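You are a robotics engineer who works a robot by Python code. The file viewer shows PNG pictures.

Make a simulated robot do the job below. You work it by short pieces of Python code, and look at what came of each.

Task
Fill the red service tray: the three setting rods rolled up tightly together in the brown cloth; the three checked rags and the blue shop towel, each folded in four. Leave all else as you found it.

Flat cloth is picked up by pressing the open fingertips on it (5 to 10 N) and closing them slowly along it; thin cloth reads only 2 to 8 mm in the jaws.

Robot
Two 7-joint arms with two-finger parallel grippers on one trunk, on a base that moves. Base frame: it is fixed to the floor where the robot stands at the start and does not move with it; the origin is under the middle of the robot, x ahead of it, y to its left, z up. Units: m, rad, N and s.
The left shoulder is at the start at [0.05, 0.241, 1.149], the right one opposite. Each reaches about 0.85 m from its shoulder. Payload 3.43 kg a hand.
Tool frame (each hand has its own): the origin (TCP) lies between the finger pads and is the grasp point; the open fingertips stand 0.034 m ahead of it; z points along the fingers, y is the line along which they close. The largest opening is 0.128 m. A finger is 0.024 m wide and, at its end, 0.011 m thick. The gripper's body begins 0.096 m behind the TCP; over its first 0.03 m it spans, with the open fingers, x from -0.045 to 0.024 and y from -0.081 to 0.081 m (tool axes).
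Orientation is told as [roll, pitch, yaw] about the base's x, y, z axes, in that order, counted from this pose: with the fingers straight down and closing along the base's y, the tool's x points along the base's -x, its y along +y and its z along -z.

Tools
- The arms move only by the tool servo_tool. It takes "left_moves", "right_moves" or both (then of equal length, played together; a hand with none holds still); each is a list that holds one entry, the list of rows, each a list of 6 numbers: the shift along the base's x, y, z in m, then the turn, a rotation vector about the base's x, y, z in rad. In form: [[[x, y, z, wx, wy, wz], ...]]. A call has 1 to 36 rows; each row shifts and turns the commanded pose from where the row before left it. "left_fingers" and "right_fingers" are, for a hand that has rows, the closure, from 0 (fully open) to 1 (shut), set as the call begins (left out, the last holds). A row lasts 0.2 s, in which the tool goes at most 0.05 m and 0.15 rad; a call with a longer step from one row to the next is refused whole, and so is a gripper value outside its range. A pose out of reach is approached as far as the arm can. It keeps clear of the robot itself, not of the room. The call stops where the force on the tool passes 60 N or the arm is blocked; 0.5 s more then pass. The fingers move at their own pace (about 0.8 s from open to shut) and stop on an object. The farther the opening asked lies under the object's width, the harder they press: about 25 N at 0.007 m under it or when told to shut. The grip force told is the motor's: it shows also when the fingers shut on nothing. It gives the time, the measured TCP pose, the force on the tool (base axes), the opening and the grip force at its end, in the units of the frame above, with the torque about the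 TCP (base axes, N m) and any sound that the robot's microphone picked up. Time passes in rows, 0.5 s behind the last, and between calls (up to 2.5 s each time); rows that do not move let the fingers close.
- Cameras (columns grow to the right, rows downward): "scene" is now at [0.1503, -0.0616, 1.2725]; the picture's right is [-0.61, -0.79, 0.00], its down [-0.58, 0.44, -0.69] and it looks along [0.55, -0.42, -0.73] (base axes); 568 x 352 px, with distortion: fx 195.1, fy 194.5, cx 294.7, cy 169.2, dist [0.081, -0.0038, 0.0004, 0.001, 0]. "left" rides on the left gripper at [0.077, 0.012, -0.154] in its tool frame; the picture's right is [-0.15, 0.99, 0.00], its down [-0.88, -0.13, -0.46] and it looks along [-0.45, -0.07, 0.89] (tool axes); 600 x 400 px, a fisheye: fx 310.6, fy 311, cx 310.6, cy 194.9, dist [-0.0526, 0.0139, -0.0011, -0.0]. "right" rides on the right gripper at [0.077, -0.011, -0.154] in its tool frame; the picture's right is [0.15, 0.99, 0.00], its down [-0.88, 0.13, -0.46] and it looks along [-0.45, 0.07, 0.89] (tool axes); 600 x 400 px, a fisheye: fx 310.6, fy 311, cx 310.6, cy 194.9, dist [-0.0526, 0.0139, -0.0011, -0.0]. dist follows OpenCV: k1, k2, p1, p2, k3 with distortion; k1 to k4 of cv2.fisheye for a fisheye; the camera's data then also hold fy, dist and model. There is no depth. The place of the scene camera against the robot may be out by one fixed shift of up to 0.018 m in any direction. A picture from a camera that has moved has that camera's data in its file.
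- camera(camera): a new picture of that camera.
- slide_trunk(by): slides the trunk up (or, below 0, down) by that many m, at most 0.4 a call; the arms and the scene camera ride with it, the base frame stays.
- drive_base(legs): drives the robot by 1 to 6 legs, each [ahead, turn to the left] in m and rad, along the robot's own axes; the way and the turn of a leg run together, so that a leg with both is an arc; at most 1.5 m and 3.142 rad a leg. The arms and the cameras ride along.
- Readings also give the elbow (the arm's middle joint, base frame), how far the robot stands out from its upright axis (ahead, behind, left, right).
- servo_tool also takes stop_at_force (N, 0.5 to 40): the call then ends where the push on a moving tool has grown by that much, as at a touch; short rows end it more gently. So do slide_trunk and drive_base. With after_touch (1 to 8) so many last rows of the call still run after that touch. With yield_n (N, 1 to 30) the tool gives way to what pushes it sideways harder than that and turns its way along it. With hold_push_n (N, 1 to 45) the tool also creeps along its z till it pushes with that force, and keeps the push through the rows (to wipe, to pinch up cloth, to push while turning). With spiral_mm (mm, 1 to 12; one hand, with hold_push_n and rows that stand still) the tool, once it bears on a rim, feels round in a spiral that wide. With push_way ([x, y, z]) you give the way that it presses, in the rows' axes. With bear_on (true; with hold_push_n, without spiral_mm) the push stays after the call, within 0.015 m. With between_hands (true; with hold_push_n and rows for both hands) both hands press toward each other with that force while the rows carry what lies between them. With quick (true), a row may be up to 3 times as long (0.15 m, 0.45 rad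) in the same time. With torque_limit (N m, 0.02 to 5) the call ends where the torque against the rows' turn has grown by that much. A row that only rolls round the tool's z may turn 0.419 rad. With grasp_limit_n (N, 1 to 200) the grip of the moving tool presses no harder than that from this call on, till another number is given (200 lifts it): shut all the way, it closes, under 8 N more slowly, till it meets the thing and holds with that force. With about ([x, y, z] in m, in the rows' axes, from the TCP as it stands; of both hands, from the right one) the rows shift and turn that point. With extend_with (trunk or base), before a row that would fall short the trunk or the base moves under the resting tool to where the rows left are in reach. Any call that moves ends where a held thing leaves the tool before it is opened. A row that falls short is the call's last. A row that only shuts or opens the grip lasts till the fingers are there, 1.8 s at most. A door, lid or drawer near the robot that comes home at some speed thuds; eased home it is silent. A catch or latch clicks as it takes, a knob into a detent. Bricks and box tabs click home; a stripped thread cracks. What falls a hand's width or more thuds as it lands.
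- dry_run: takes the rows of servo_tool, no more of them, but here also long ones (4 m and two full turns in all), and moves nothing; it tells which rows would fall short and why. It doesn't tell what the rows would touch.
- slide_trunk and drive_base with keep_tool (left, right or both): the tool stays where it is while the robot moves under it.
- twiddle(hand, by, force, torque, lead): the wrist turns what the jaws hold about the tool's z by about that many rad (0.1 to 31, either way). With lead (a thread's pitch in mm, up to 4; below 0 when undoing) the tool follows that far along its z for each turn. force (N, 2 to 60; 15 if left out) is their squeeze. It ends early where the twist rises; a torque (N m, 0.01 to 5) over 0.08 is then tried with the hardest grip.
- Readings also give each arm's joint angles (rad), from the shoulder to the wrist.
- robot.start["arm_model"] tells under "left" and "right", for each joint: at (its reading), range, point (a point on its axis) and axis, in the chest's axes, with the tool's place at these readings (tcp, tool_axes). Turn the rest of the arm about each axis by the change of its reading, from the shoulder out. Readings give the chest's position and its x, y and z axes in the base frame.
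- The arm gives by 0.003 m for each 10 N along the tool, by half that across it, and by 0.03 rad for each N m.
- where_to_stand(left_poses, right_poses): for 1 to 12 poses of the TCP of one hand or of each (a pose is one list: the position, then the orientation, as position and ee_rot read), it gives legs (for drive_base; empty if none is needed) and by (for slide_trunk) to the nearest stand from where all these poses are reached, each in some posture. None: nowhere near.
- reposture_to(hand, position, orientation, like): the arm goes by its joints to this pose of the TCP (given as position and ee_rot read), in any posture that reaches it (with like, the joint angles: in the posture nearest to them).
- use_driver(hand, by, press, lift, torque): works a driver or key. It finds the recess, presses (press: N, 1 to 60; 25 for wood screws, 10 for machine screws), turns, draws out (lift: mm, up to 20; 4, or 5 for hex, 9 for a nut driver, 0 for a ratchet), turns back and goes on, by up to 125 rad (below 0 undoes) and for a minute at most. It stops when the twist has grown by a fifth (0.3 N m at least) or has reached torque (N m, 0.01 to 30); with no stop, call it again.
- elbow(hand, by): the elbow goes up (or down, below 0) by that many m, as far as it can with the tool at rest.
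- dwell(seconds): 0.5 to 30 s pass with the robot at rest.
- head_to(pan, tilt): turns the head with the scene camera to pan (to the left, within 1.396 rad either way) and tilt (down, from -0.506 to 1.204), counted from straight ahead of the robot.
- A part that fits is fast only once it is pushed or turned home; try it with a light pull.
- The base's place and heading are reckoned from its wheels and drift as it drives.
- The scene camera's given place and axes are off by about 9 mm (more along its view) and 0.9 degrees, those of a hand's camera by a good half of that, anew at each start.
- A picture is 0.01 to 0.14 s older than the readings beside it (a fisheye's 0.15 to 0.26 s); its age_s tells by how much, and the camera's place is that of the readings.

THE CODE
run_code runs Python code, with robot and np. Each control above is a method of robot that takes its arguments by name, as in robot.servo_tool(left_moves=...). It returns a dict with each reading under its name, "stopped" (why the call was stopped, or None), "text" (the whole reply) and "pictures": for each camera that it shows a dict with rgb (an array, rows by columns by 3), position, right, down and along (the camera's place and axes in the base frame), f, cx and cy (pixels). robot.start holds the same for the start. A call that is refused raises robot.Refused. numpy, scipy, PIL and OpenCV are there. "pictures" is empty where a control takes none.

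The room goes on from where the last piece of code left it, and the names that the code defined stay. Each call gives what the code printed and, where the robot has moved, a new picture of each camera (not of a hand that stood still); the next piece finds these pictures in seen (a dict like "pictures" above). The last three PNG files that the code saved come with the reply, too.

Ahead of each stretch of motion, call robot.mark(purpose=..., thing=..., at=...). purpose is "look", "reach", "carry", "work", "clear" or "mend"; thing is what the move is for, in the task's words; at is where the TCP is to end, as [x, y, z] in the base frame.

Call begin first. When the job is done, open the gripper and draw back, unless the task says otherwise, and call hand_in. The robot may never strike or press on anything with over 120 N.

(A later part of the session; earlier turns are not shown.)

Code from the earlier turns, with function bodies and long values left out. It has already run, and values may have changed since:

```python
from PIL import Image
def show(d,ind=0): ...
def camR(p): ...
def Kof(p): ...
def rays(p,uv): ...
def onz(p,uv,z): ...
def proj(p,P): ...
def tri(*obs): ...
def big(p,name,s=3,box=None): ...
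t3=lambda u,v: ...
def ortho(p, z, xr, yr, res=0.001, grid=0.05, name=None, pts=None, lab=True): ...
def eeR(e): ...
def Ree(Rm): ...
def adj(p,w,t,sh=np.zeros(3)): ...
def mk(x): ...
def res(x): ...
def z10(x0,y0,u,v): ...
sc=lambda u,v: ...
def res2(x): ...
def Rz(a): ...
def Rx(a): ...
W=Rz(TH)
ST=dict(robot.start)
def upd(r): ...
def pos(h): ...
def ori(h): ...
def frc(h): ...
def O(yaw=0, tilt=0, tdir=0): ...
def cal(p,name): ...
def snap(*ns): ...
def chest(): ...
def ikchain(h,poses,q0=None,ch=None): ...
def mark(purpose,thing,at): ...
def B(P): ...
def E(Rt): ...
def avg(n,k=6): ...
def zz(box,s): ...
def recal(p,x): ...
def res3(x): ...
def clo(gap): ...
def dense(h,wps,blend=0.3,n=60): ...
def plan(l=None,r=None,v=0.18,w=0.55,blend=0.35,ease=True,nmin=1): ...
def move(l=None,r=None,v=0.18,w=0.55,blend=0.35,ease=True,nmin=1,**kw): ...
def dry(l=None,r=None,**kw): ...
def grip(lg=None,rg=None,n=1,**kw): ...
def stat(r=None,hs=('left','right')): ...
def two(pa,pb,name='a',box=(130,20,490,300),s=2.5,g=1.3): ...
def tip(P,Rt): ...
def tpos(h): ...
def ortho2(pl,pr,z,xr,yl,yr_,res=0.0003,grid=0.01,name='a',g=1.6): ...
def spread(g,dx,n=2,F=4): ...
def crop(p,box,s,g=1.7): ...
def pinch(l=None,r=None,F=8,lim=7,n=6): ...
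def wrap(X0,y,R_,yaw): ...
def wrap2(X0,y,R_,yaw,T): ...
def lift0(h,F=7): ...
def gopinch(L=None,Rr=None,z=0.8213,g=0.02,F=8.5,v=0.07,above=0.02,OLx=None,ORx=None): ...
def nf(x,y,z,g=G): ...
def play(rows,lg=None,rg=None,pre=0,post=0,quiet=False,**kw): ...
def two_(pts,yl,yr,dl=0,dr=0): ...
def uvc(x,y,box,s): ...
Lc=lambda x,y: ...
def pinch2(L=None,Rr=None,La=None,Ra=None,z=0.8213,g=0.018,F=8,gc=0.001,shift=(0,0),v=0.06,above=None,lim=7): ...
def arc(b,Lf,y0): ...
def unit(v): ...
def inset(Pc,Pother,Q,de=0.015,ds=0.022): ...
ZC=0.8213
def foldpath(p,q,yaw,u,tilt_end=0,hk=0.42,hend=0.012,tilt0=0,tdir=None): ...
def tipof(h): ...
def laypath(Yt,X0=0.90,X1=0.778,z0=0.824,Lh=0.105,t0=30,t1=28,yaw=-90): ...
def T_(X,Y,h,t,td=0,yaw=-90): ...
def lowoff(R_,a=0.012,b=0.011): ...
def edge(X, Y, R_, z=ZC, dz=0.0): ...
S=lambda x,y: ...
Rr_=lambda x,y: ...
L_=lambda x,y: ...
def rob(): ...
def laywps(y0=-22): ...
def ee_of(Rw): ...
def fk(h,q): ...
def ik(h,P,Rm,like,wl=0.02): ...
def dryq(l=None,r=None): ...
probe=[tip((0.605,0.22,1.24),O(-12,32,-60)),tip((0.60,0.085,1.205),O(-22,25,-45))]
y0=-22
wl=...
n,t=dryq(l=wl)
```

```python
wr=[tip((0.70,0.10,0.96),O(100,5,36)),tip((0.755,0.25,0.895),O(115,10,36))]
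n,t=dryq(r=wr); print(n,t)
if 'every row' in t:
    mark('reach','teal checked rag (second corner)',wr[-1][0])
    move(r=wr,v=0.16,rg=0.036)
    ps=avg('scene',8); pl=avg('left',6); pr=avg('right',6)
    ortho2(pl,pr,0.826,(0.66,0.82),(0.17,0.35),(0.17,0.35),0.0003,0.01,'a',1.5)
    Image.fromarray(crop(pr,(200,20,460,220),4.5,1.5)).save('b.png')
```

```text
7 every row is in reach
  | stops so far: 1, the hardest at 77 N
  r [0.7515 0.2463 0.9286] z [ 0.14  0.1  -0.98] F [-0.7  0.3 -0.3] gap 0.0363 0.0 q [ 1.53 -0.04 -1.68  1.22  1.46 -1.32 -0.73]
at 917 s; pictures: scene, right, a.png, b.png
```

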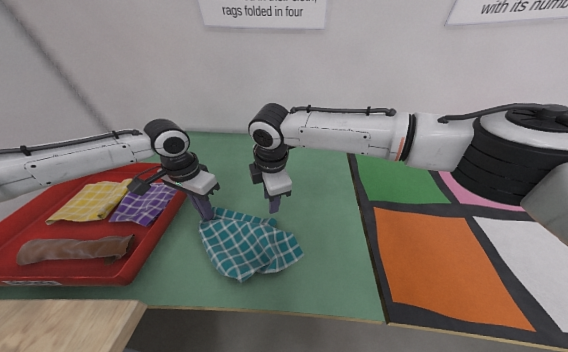

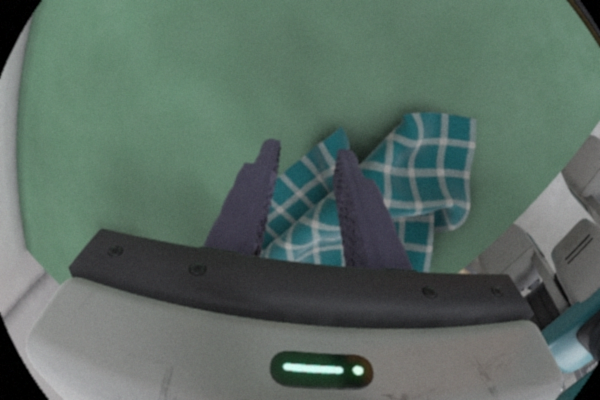

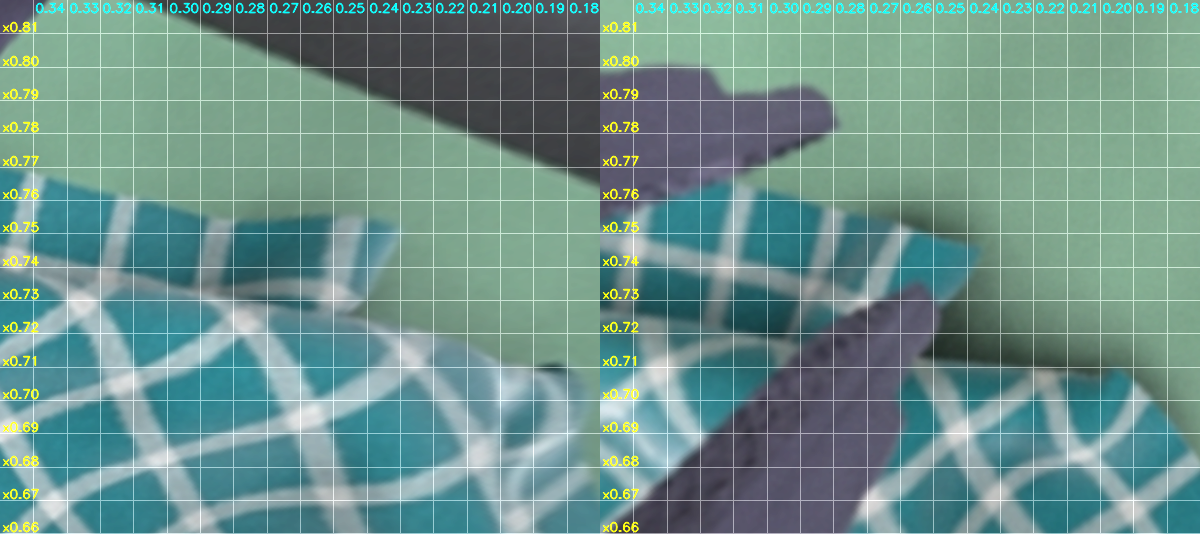

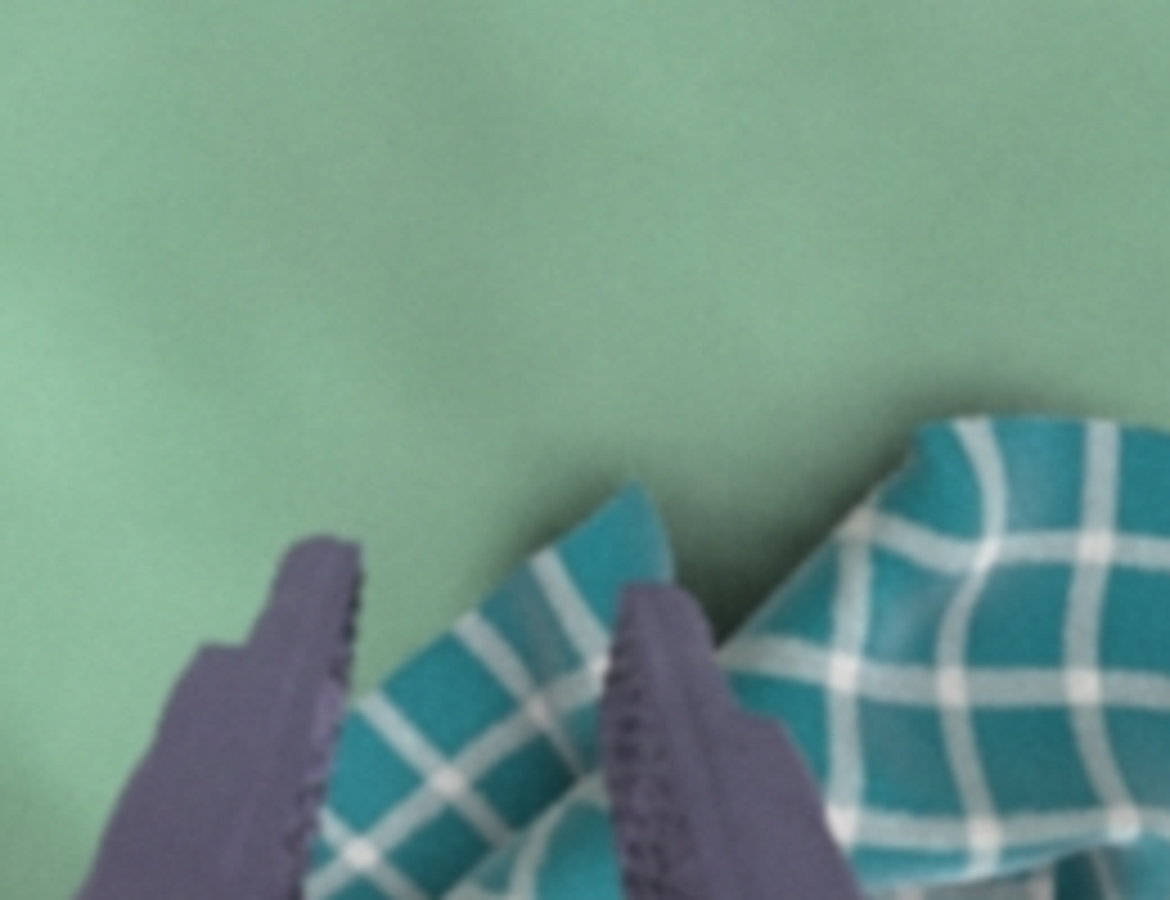

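```python
Rr2=O(168,6,36); ed=np.array([np.cos(np.radians(78)),np.sin(np.radians(78)),0])
c0=np.array([0.740,0.249,0])+ed*0.0235
w1=[tip((c0[0]+0.004,c0[1]-0.005,0.862),O(158,7,36)),tip((c0[0],c0[1],0.8305),Rr2)]
tl=tipof('left')
wl=[tip(tl+ed*0.06,O(-30))]; wr=[tip((c0[0]+0.03*ed[0],c0[1]+0.03*ed[1],0.8275),Rr2)]
print(dryq(r=w1+wr)); print(dryq(l=wl))
if 'every row' in dryq(r=w1+wr)[1]:
    mark('work','teal checked rag (uncurl the corner)',wr[-1][0])
    move(r=w1,v=0.08,w=0.6,quiet=True)
    move(l=wl,r=wr,v=0.05,post=1)
    ps=avg('scene',8); pl=avg('left',6); pr=avg('right',6)
    ortho2(pl,pr,0.823,(0.68,0.84),(0.20,0.38),(0.20,0.38),0.0003,0.01,'a',1.5)
    Image.fromarray(crop(pr,(150,40,470,260),3.5,1.5)).save('b.png')
```

```text
(8, "right hand would fall short: row 8 (row 8: the arm would meet the robot's body; short by 0.003 m and 0.0 rad; the last pose is in reach with the trunk moved by -0.1 m; with extend_with the robot looks for a place from which the rows are in reach)")
(2, 'every row is in reach')
at 917 s; pictures: scene
```

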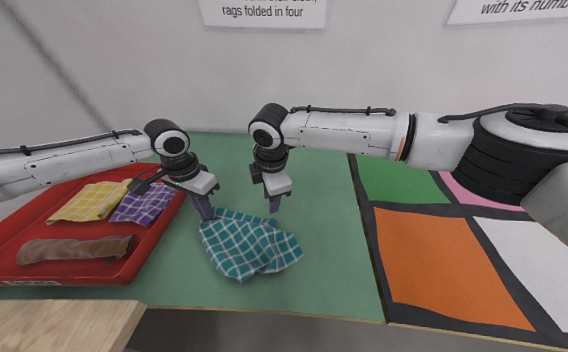

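```python
Rr2=O(168,11,20)
w1=[tip((c0[0]+0.004,c0[1]-0.005,0.862),O(158,10,28)),tip((c0[0],c0[1],0.8305),Rr2)]
wr=[tip((c0[0]+0.03*ed[0],c0[1]+0.03*ed[1],0.8280),Rr2)]
L0=(pos('left'),ori('left'))
a_=dryq(l=[L0,L0]+wl,r=w1+wr); print(a_)
if 'every row' in a_[1]:
    mark('work','teal checked rag (uncurl the corner)',wr[-1][0])
    move(r=w1,v=0.08,w=0.6,quiet=True)
    move(l=wl,r=wr,v=0.05,post=1)
    ps=avg('scene',8); pl=avg('left',6); pr=avg('right',6)
    ortho2(pl,pr,0.823,(0.68,0.84),(0.20,0.38),(0.20,0.38),0.0003,0.01,'a',1.5)
    Image.fromarray(crop(pr,(150,40,470,260),3.5,1.5)).save('b.png')
```

```text
(8, 'every row is in reach')
  | stops so far: 1, the hardest at 77 N
  l [0.7541 0.4928 0.8764] z [ 0. -0. -1.] F [ 0.7 -2.9  2.2] gap 0.0023 9.5 q [ 1.3   0.95 -1.49  1.51  1.43 -1.42  0.05]
  r [0.745  0.299  0.8616] z [ 0.18  0.06 -0.98] F [-1.2  1.1 -0.1] gap 0.0363 0.1 q [ 1.42 -0.27 -1.78  0.95  1.39 -1.24 -1.65]
at 922 s; pictures: scene, right, left, a.png, b.png
```

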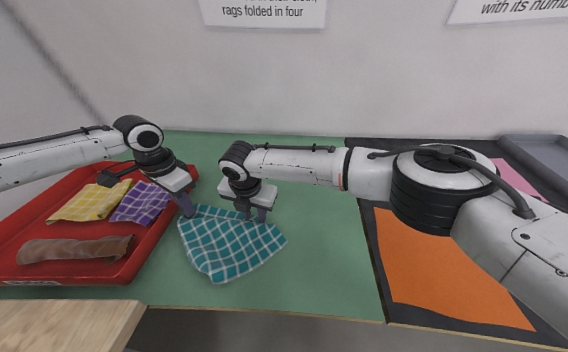

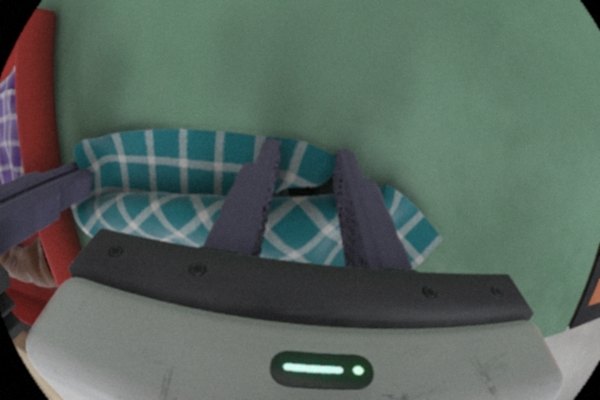

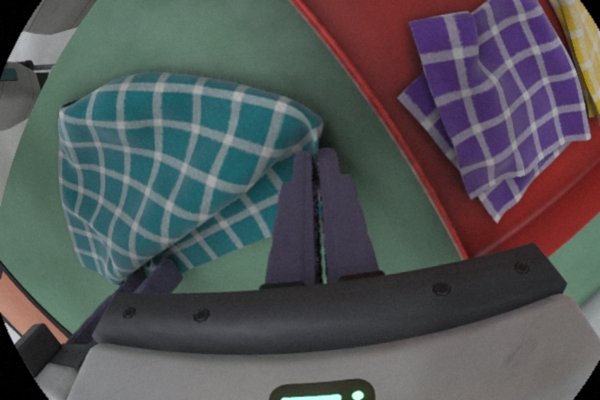

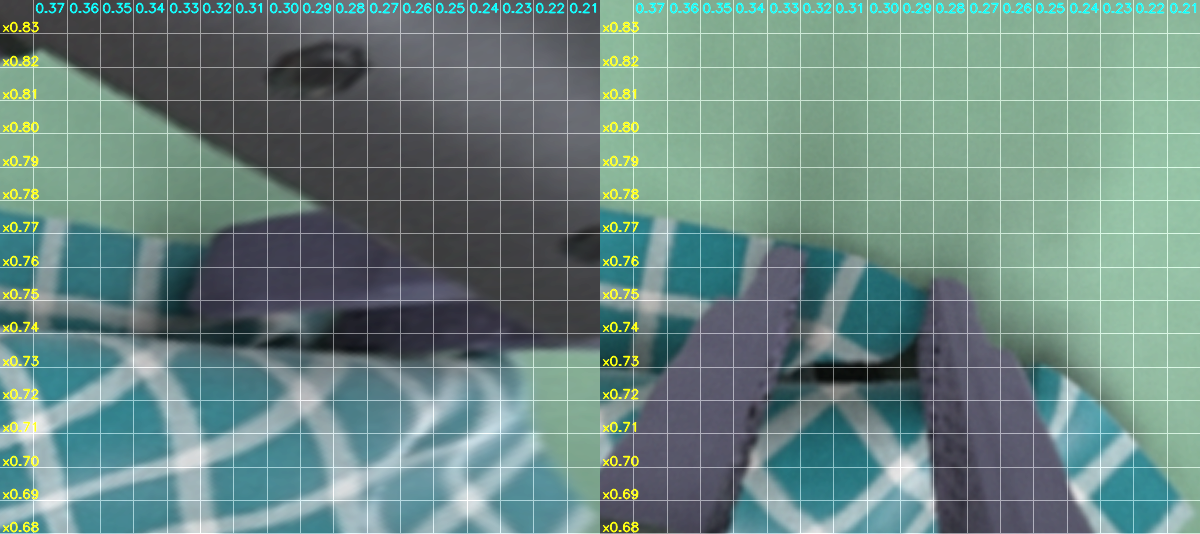

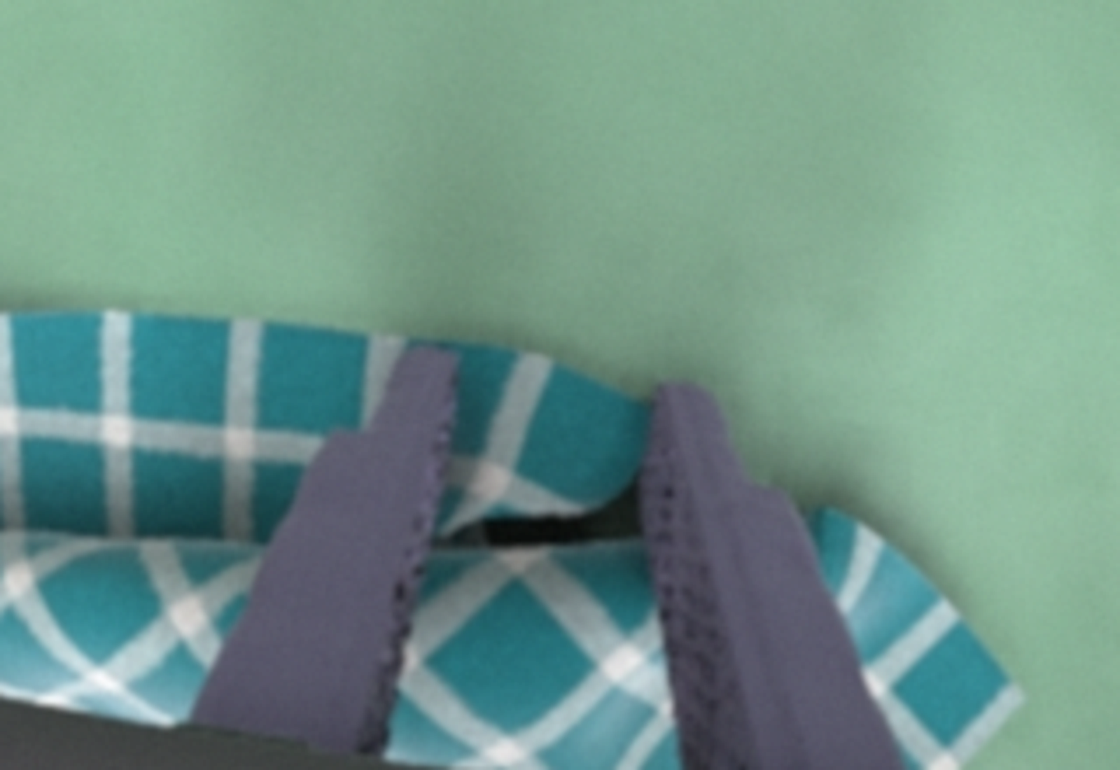

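```python
tr=tipof('right'); print(tr)
Rr3=O(168,8,20)
mark('reach','teal checked rag (second corner)',(0.752,0.305,0.856))
move(r=[tip((tr[0]+0.001,tr[1],0.8245),Rr3)],v=0.03,ease=False,grasp_limit_n=14,quiet=True)
play({'right':np.zeros((3,6))},hold_push_n=7,quiet=True)
rows=np.zeros((7,6))
for i in (2,3,4): rows[i,:3]=W@(ed*0.010/3)
play({'right':rows},rg=0.001,grasp_limit_n=7,hold_push_n=7)
pr=avg('right',4); ps=avg('scene',6)
Image.fromarray(crop(pr,(50,60,470,260),3,1.5)).save('a.png')
```

```text
[0.751  0.3009 0.8282]
  | right hand out of reach, approached as far as the arm can: row 3 (row 3: the arm would meet the robot's body; short by 0.003 m and 0.0 rad) / stops so far: 1, the hardest at 77 N
  r [0.7486 0.3005 0.856 ] z [ 0.14  0.06 -0.99] F [-0.9  0.3  8.1] gap 0.0028 7.6 q [ 1.38 -0.3  -1.73  0.84  1.39 -1.27 -1.74]
at 927 s; pictures: scene, right, a.png
```

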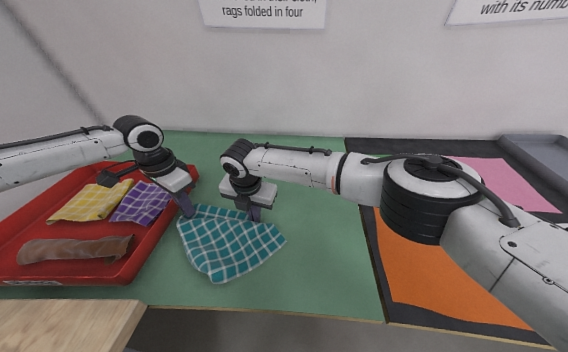

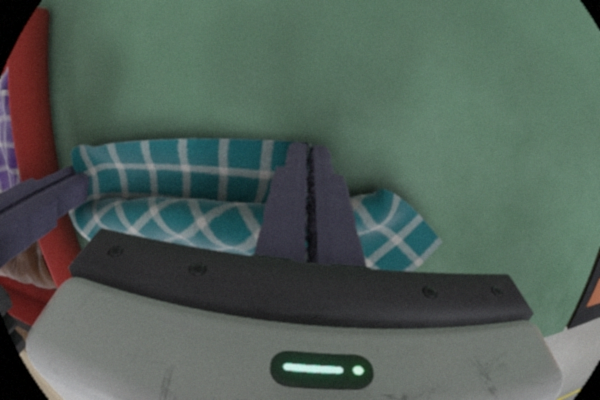

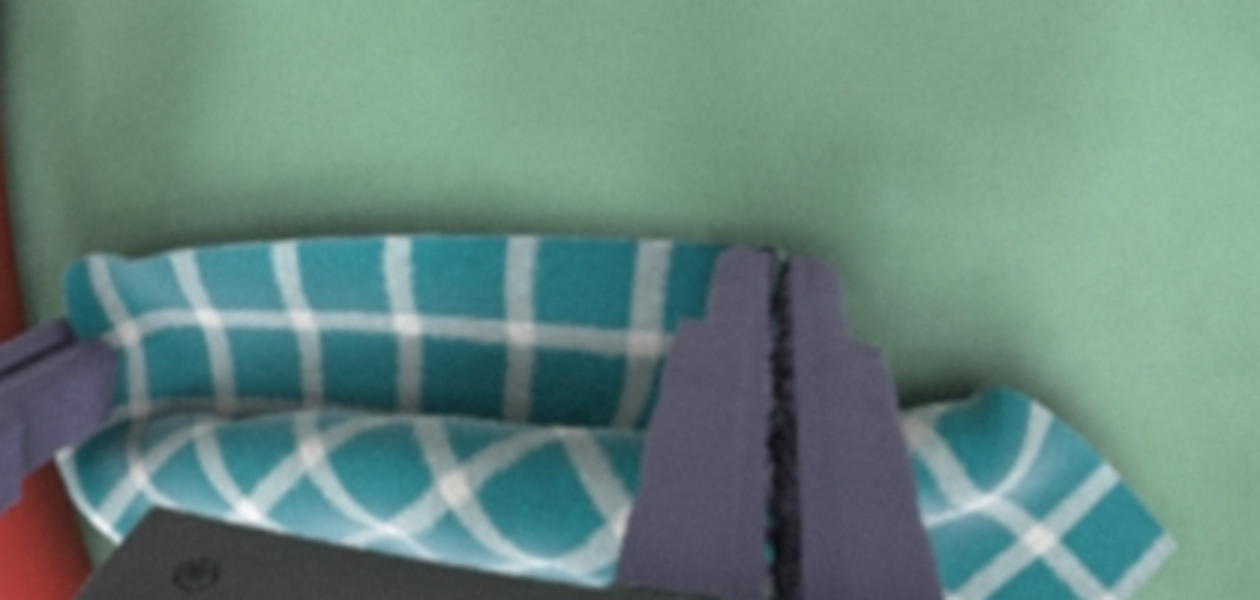

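```python
RL=O(-45); RR=O(180)
wl=[tip((0.735,0.465,0.93),O(-33)),tip((0.66,0.39,1.07),O(-40)),tip((0.565,0.315,1.105),RL)]
wr=[tip((0.735,0.272,0.935),O(171,6,20)),tip((0.66,0.197,1.09),O(176,2,20)),tip((0.565,0.121,1.128),RR)]
n,t=dryq(l=wl,r=wr); print(n,t)
if 'every row' in t:
    mark('work','teal checked rag (hang it flat)',wl[-1][0])
    move(l=wl,r=wr,v=0.14,lg=0.0,rg=0.0,grasp_limit_n=10,post=3)
    ps=avg('scene',3); pl=avg('left',3); pr=avg('right',3)
    big(ps,'a',2.2)
```

```text
9 every row is in reach
  | stops so far: 1, the hardest at 77 N
  l [0.5654 0.3149 1.1387] z [-0.  0. -1.] F [ 1.  -2.8  1.3] gap 0.0025 9.6 q [ 1.94  0.78 -1.36  2.16  2.06 -1.8   0.69]
  r [0.5644 0.1207 1.1604] z [-0. -0. -1.] F [-0.8  2.9 -1. ] gap 0.0028 9.9 q [ 1.97  0.34 -1.34  1.91  2.05 -1.77 -1.48]
at 932 s; pictures: scene, right, left, a.png
```

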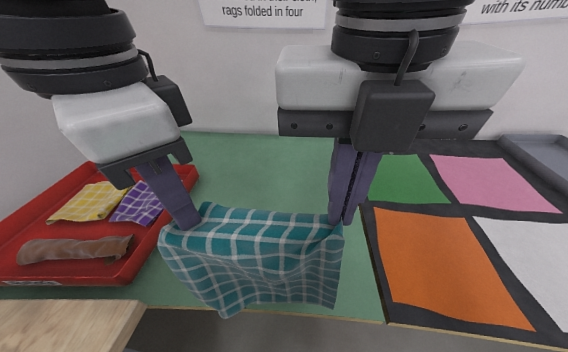

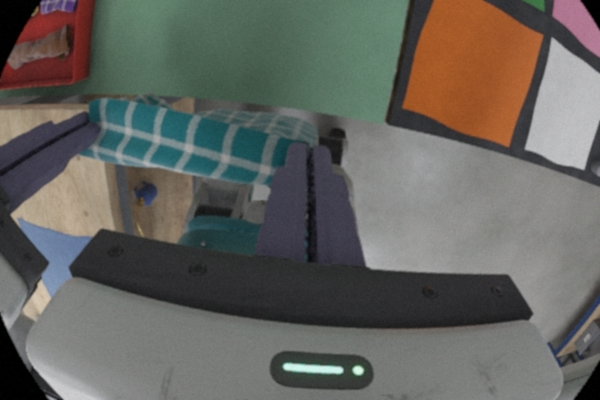

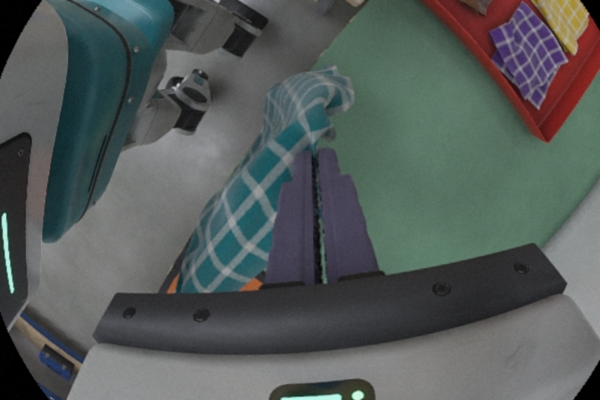

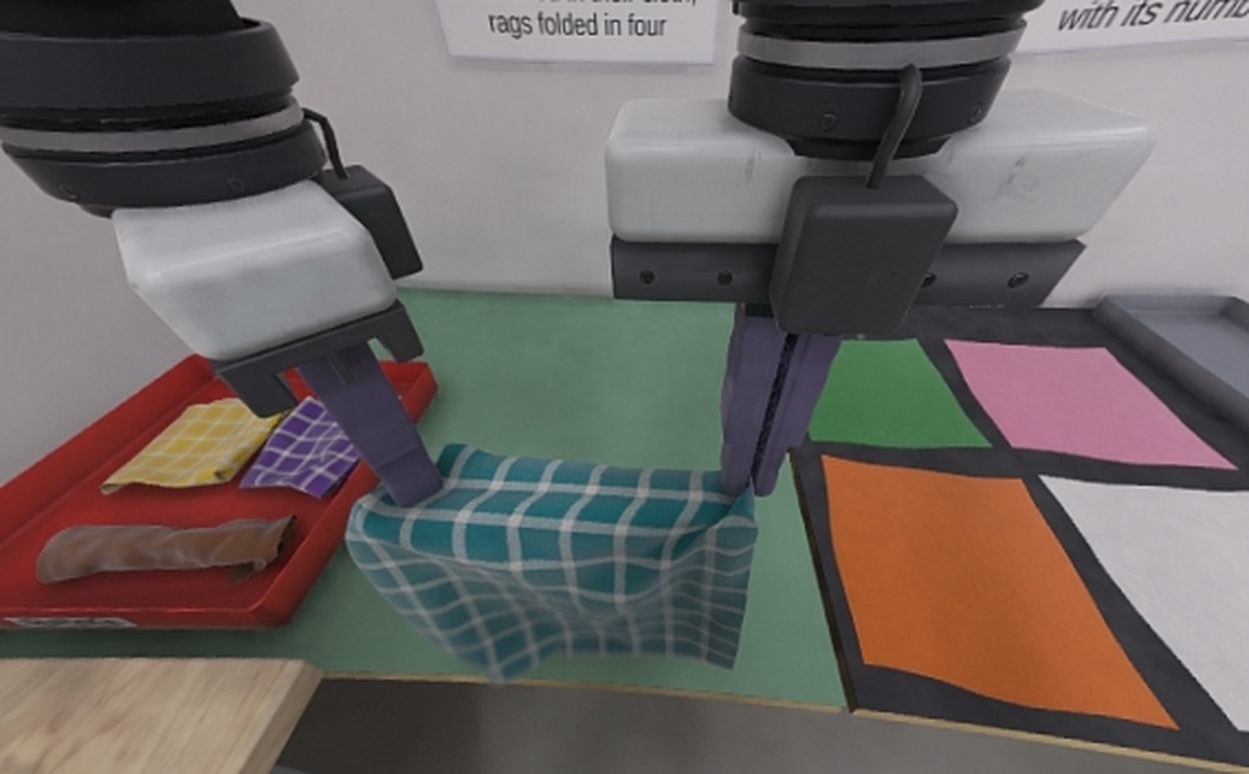

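```python
ps=avg('scene',8); pl=avg('left',6); pr=avg('right',6)
Image.fromarray(crop(ps,(140,190,370,335),5,1.6)).save('a.png')
Image.fromarray(crop(pr,(70,80,350,200),4.5,1.6)).save('b.png')
Image.fromarray(crop(pl,(200,50,400,230),5,1.6)).save('c.png')
```

```text
at 933 s; pictures: a.png, b.png, c.png
```

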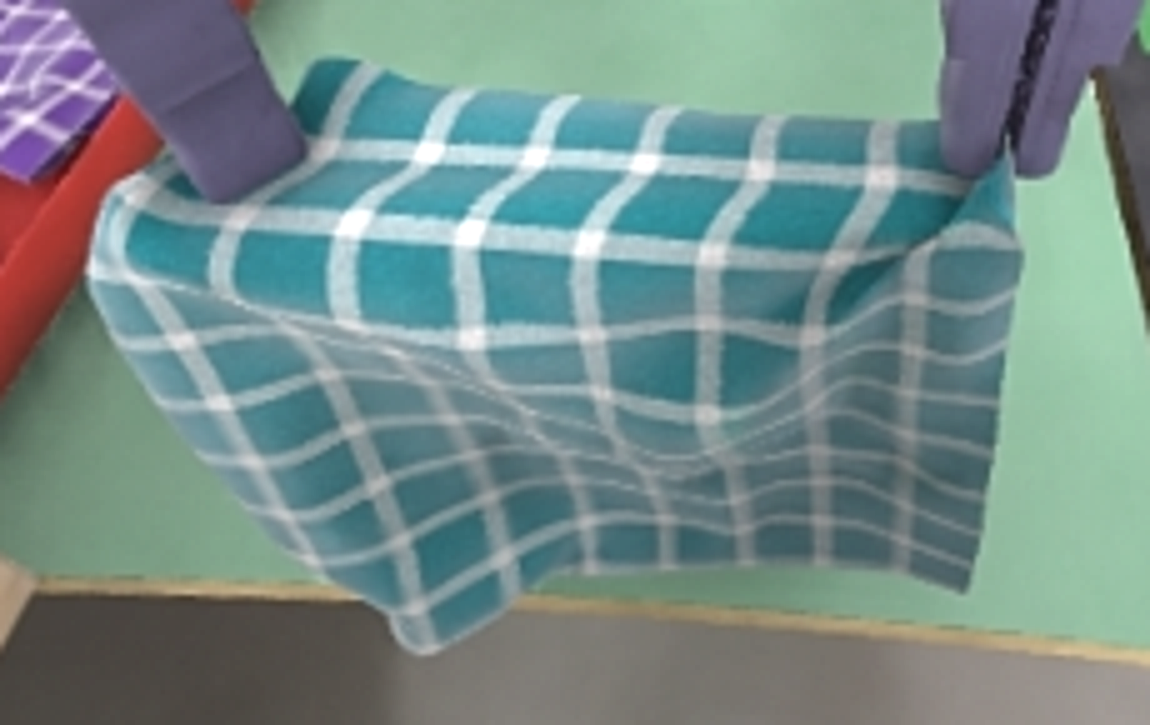

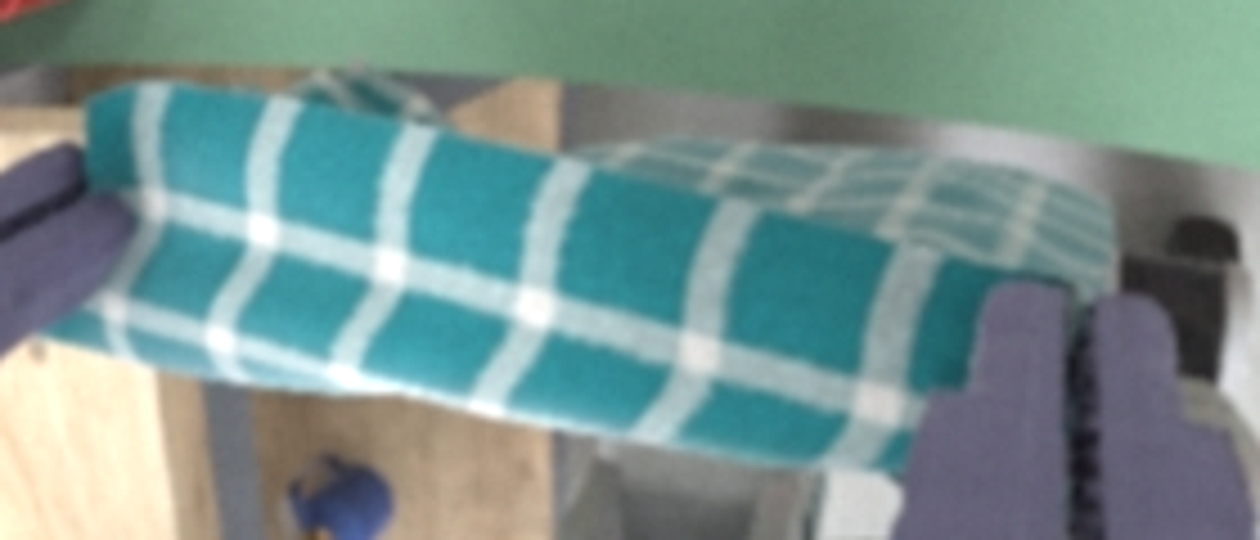

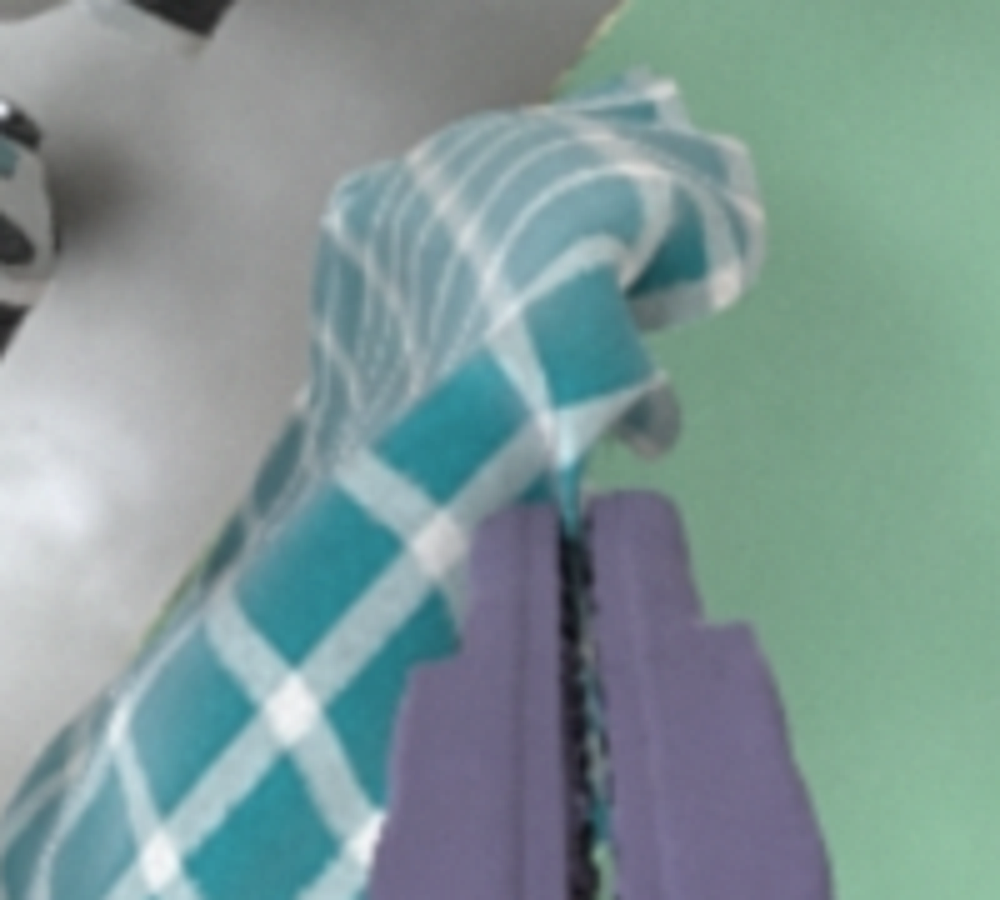

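```python
A_=lambda x,y:(140+x/5-0.4,190+y/5-0.4); B_=lambda x,y:(70+x/4.5-0.39,80+y/4.5-0.39); C_=lambda x,y:(200+x/5-0.4,50+y/5-0.4)
print('tube bottom',tri((ps,[A_(425,652)]),(pl,[C_(335,185)])))
for c in [(640,70),(672,88),(750,150),(725,295)]:
    for b in [(360,70),(440,125),(320,70)]:
        print(c,b,tri((pl,[C_(*c)]),(pr,[B_(*b)])))
for z in (0.84,0.88): print(z,onz(pl,[C_(640,70),C_(672,88),C_(335,185),C_(420,160)],z).round(3).tolist(), onz(ps,[A_(425,652),A_(590,572),A_(745,566),A_(968,592)],z).round(3).tolist())
```

```text
tube bottom (array([0.5051, 0.2957, 0.8838]), [0.0029, 0.0029])
(640, 70) (360, 70) (array([0.549 , 0.3692, 0.8782]), [0.0007, 0.0007])
(640, 70) (440, 125) (array([0.5371, 0.3597, 0.8487]), [0.0163, 0.0163])
(640, 70) (320, 70) (array([0.5504, 0.3708, 0.9021]), [0.0042, 0.0042])
(672, 88) (360, 70) (array([0.554 , 0.3683, 0.884 ]), [0.0038, 0.0038])
(672, 88) (440, 125) (array([0.5429, 0.358 , 0.8596]), [0.0209, 0.0209])
(672, 88) (320, 70) (array([0.5551, 0.3702, 0.9065]), [0.0001, 0.0001])
(750, 150) (360, 70) (array([0.5673, 0.3618, 0.9086]), [0.0145, 0.0145])
(750, 150) (440, 125) (array([0.5577, 0.3497, 0.8958]), [0.0311, 0.0311])
(750, 150) (320, 70) (array([0.5676, 0.3644, 0.9269]), [0.0104, 0.0104])
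(725, 295) (360, 70) (array([0.5761, 0.334 , 0.9575]), [0.0133, 0.0133])
(725, 295) (440, 125) (array([0.568 , 0.3229, 0.9459]), [0.0277, 0.0277])
(725, 295) (320, 70) (array([0.576 , 0.3374, 0.9719]), [0.0097, 0.0097])
0.84 [[0.551, 0.369, 0.84], [0.562, 0.37, 0.84], [0.501, 0.289, 0.84], [0.517, 0.309, 0.84]] [[0.516, 0.307, 0.84], [0.543, 0.247, 0.84], [0.548, 0.183, 0.84], [0.544, 0.091, 0.84]]
0.88 [[0.548, 0.369, 0.88], [0.558, 0.37, 0.88], [0.502, 0.296, 0.88], [0.517, 0.315, 0.88]] [[0.508, 0.296, 0.88], [0.533, 0.241, 0.88], [0.538, 0.182, 0.88], [0.535, 0.097, 0.88]]
at 933 s; pictures: none, as the robot has not moved
```

```python
PL=[(0.565,0.312,1.055),(0.62,0.308,1.032),(0.70,0.303,0.98),(0.765,0.299,0.92),(0.805,0.297,0.865),(0.825,0.297,0.831)]
PR=[(0.567,0.120,1.076),(0.628,0.116,1.048),(0.714,0.111,0.99),(0.784,0.107,0.925),(0.828,0.105,0.867),(0.848,0.105,0.831)]
wl=[tip(p,RL) for p in PL]; wr=[tip(p,O(180,t_,15)) for p,t_ in zip(PR,(0,0,2,5,7,8))]
n,t=dryq(l=wl,r=wr); print(n,t)
if 'every row' in t:
    mark('work','teal checked rag (lay it flat)',wl[-1][0])
    move(l=wl,r=wr,v=0.11,blend=0.4,post=1)
    ps=avg('scene',8)
    ortho(ps,0.823,(0.52,0.92),(0.02,0.42),0.0005,0.02,'a')
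```

```text
9 every row is in reach
  | stops so far: 1, the hardest at 77 N
  l [0.8261 0.2976 0.8649] z [ 0. -0. -1.] F [ 1.2 -1.8  2. ] gap 0.0025 9.6 q [ 1.42  0.35 -1.66  1.08  1.51 -1.38 -0.04]
  r [0.8435 0.104  0.8652] z [ 0.13  0.03 -0.99] F [-1.3  0.6  0.1] gap 0.0028 10.3 q [ 1.42  0.15 -1.7   1.    1.44 -1.26 -2.26]
at 938 s; pictures: scene, right, left, a.png
```

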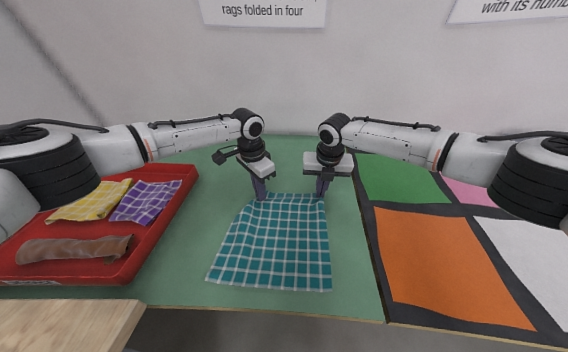

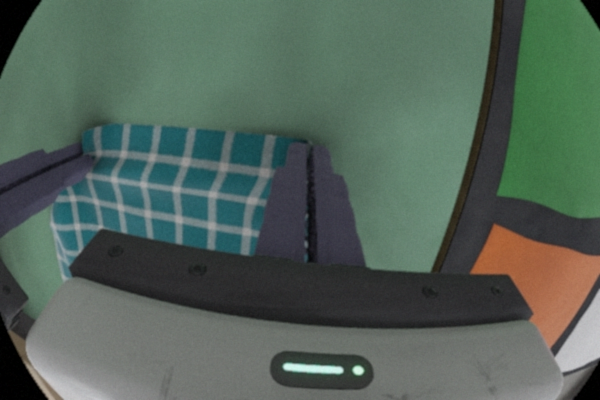

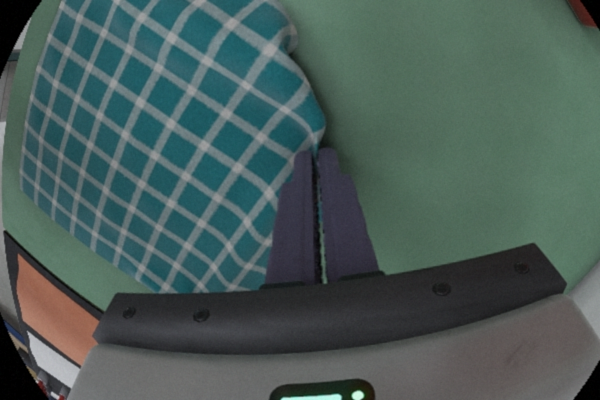

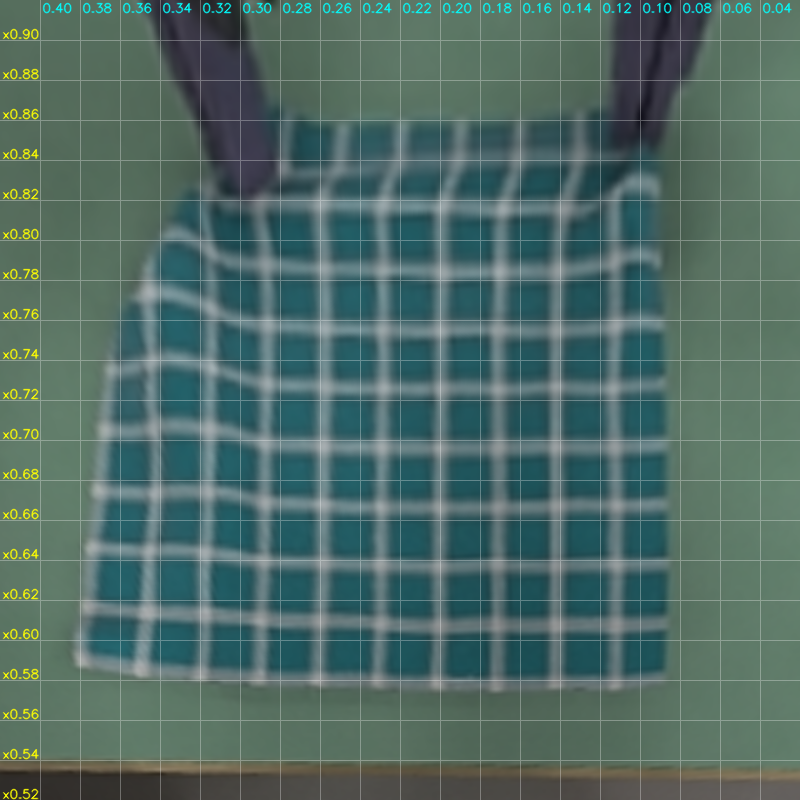

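```python
tl=tipof('left'); tr=tipof('right')
wl=[tip(tl+[0.006,0.006,0.02],RL),tip(tl+[0.0,0.012,0.055],O(-55)),tip((0.73,0.335,0.895),O(-90))]
wr=[tip(tr+[0.002,-0.004,0.02],ori('right')),tip(tr+[-0.015,0.0,0.055],O(160,6,15)),tip((0.73,0.135,0.895),O(90))]
n,t=dryq(l=wl,r=wr); print(n,t)
if 'every row' in t:
    mark('clear','teal checked rag',wl[-1][0])
    move(l=wl,r=wr,v=0.1,w=0.65,lg=0.04,rg=0.04,grasp_limit_n=200,pre=2,post=1)
    ps=avg('scene',8); pl=avg('left',5); pr=avg('right',5)
    ortho2(pl,pr,0.822,(0.55,0.90),(0.2,0.42),(0.05,0.27),0.0004,0.02,'a',1.4); big(pl,'b',1.8)
```

```text
12 every row is in reach
  | stops so far: 1, the hardest at 77 N
  l [0.7294 0.335  0.9289] z [ 0. -0. -1.] F [ 0.6  0.2 -0.6] gap 0.0396 0.0 q [ 1.52  0.69 -1.64  1.7   1.52 -1.47 -0.56]
  r [0.7297 0.1342 0.9284] z [-0. -0. -1.] F [0.4 0.2 0.1] gap 0.0398 0.0 q [ 1.51  0.23 -1.63  1.44  1.52 -1.49 -0.37]
at 942 s; pictures: scene, right, left, a.png, b.png
```

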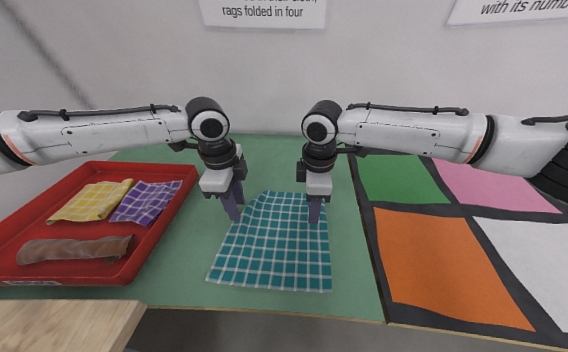

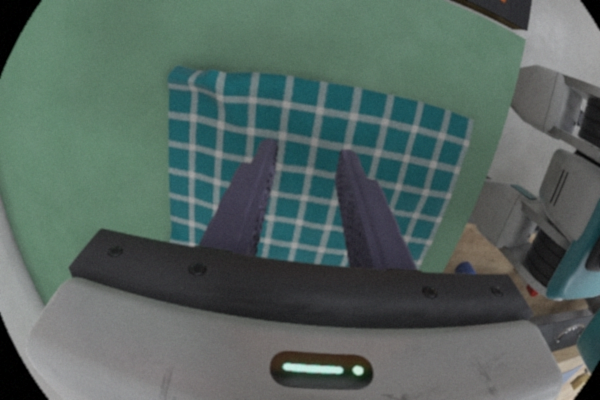

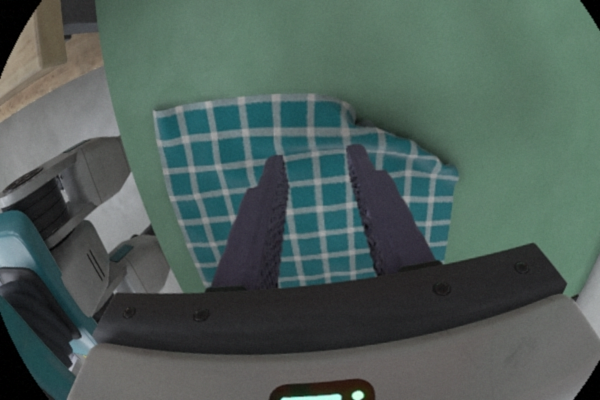

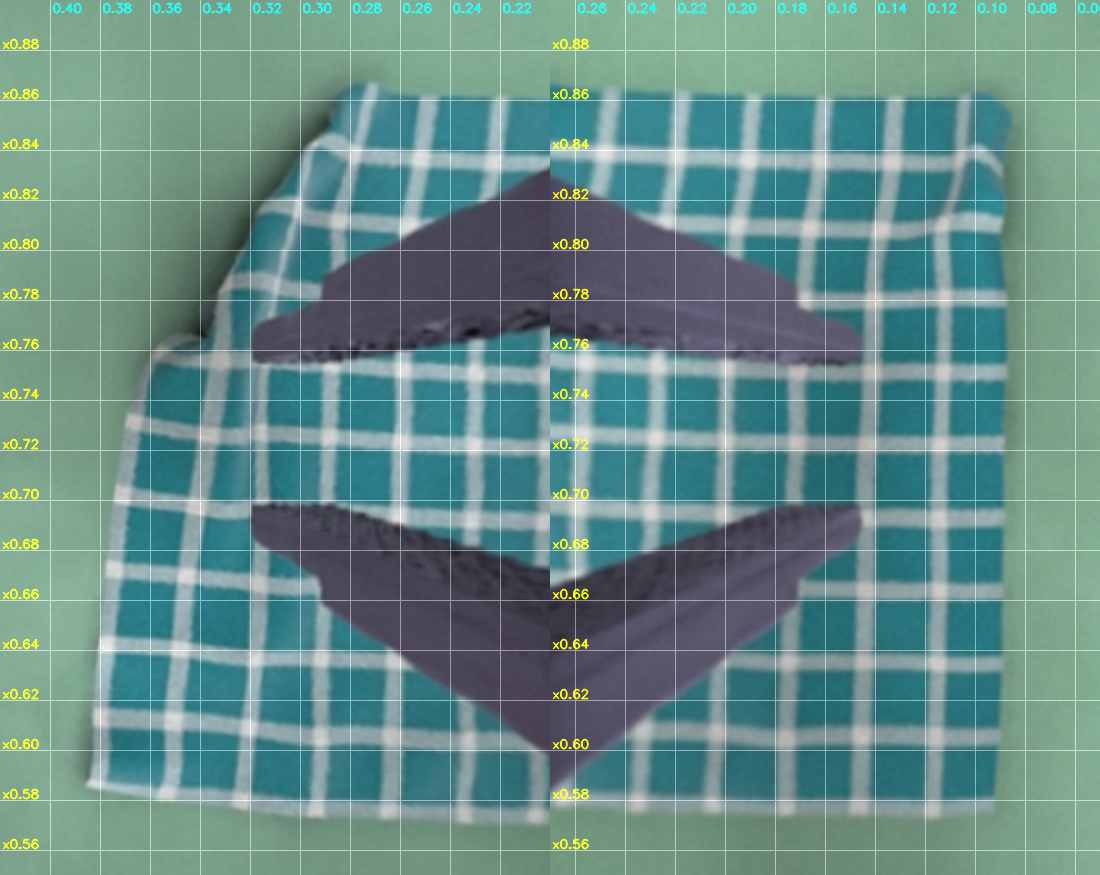

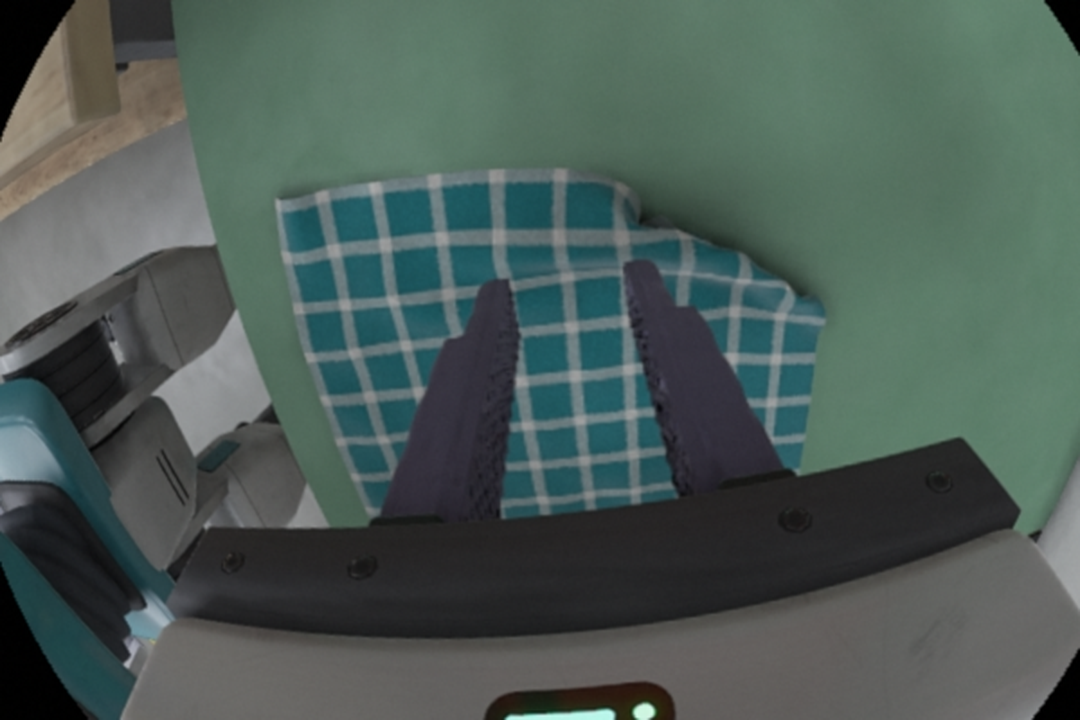

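```python
RL=O(-90); RR=O(90)
mark('reach','teal checked rag (centre line)',(0.726,0.325,0.856))
move(l=[tip((0.727,0.327,0.85),RL),tip((0.726,0.325,ZC+0.0018),RL)],r=[tip((0.723,0.134,0.85),RR),tip((0.722,0.134,ZC+0.0018),RR)],v=0.07,blend=0.25,grasp_limit_n=14,quiet=True)
Z=lambda n:{'left':np.zeros((n,6)),'right':np.zeros((n,6))}
play(Z(3),hold_push_n=9,quiet=True)
play(Z(7),lg=0.001,rg=0.001,grasp_limit_n=7,hold_push_n=9)
ok=ST['left_finger_gap']>0.0015 and ST['right_finger_gap']>0.0015
if ok:
    mark('work','teal checked rag (first fold)',(0.70,0.25,0.90))
    move(l=[tip((0.72,0.31,0.84),RL),tip((0.70,0.25,0.865),RL)],r=[tip((0.716,0.119,0.84),RR),tip((0.696,0.059,0.865),RR)],v=0.07,post=1)
ps=avg('scene',8); pl=avg('left',5); big(pl,'a',1.8)
```

```text
| stops so far: 1, the hardest at 77 N
  l [0.7259 0.324  0.8556] z [ 0. -0. -1.] F [ 1.4 -1.5  8.9] gap 0.0025 7.8 q [ 1.4   0.64 -1.71  1.64  1.41 -1.34 -0.54]
  r [0.7216 0.1347 0.8552] z [ 0.01  0.01 -1.  ] F [-1.5  0.9  9.4] gap 0.0023 7.9 q [ 1.4   0.22 -1.71  1.41  1.42 -1.36 -0.36]
  | stops so far: 1, the hardest at 77 N
  l [0.6998 0.2501 0.8982] z [-0.  0. -1.] F [ 0.1 -0.3 -0.4] gap 0.0023 7.3 q [ 1.45  0.48 -1.66  1.7   1.45 -1.45 -0.34]
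  r [0.696  0.0588 0.8974] z [-0.01 -0.01 -1.  ] F [-0.5  1.4  0.3] gap 0.0023 7.7 q [ 1.46  0.48 -1.67  1.7   1.46 -1.45 -0.34]
at 952 s; pictures: scene, right, left, a.png
```

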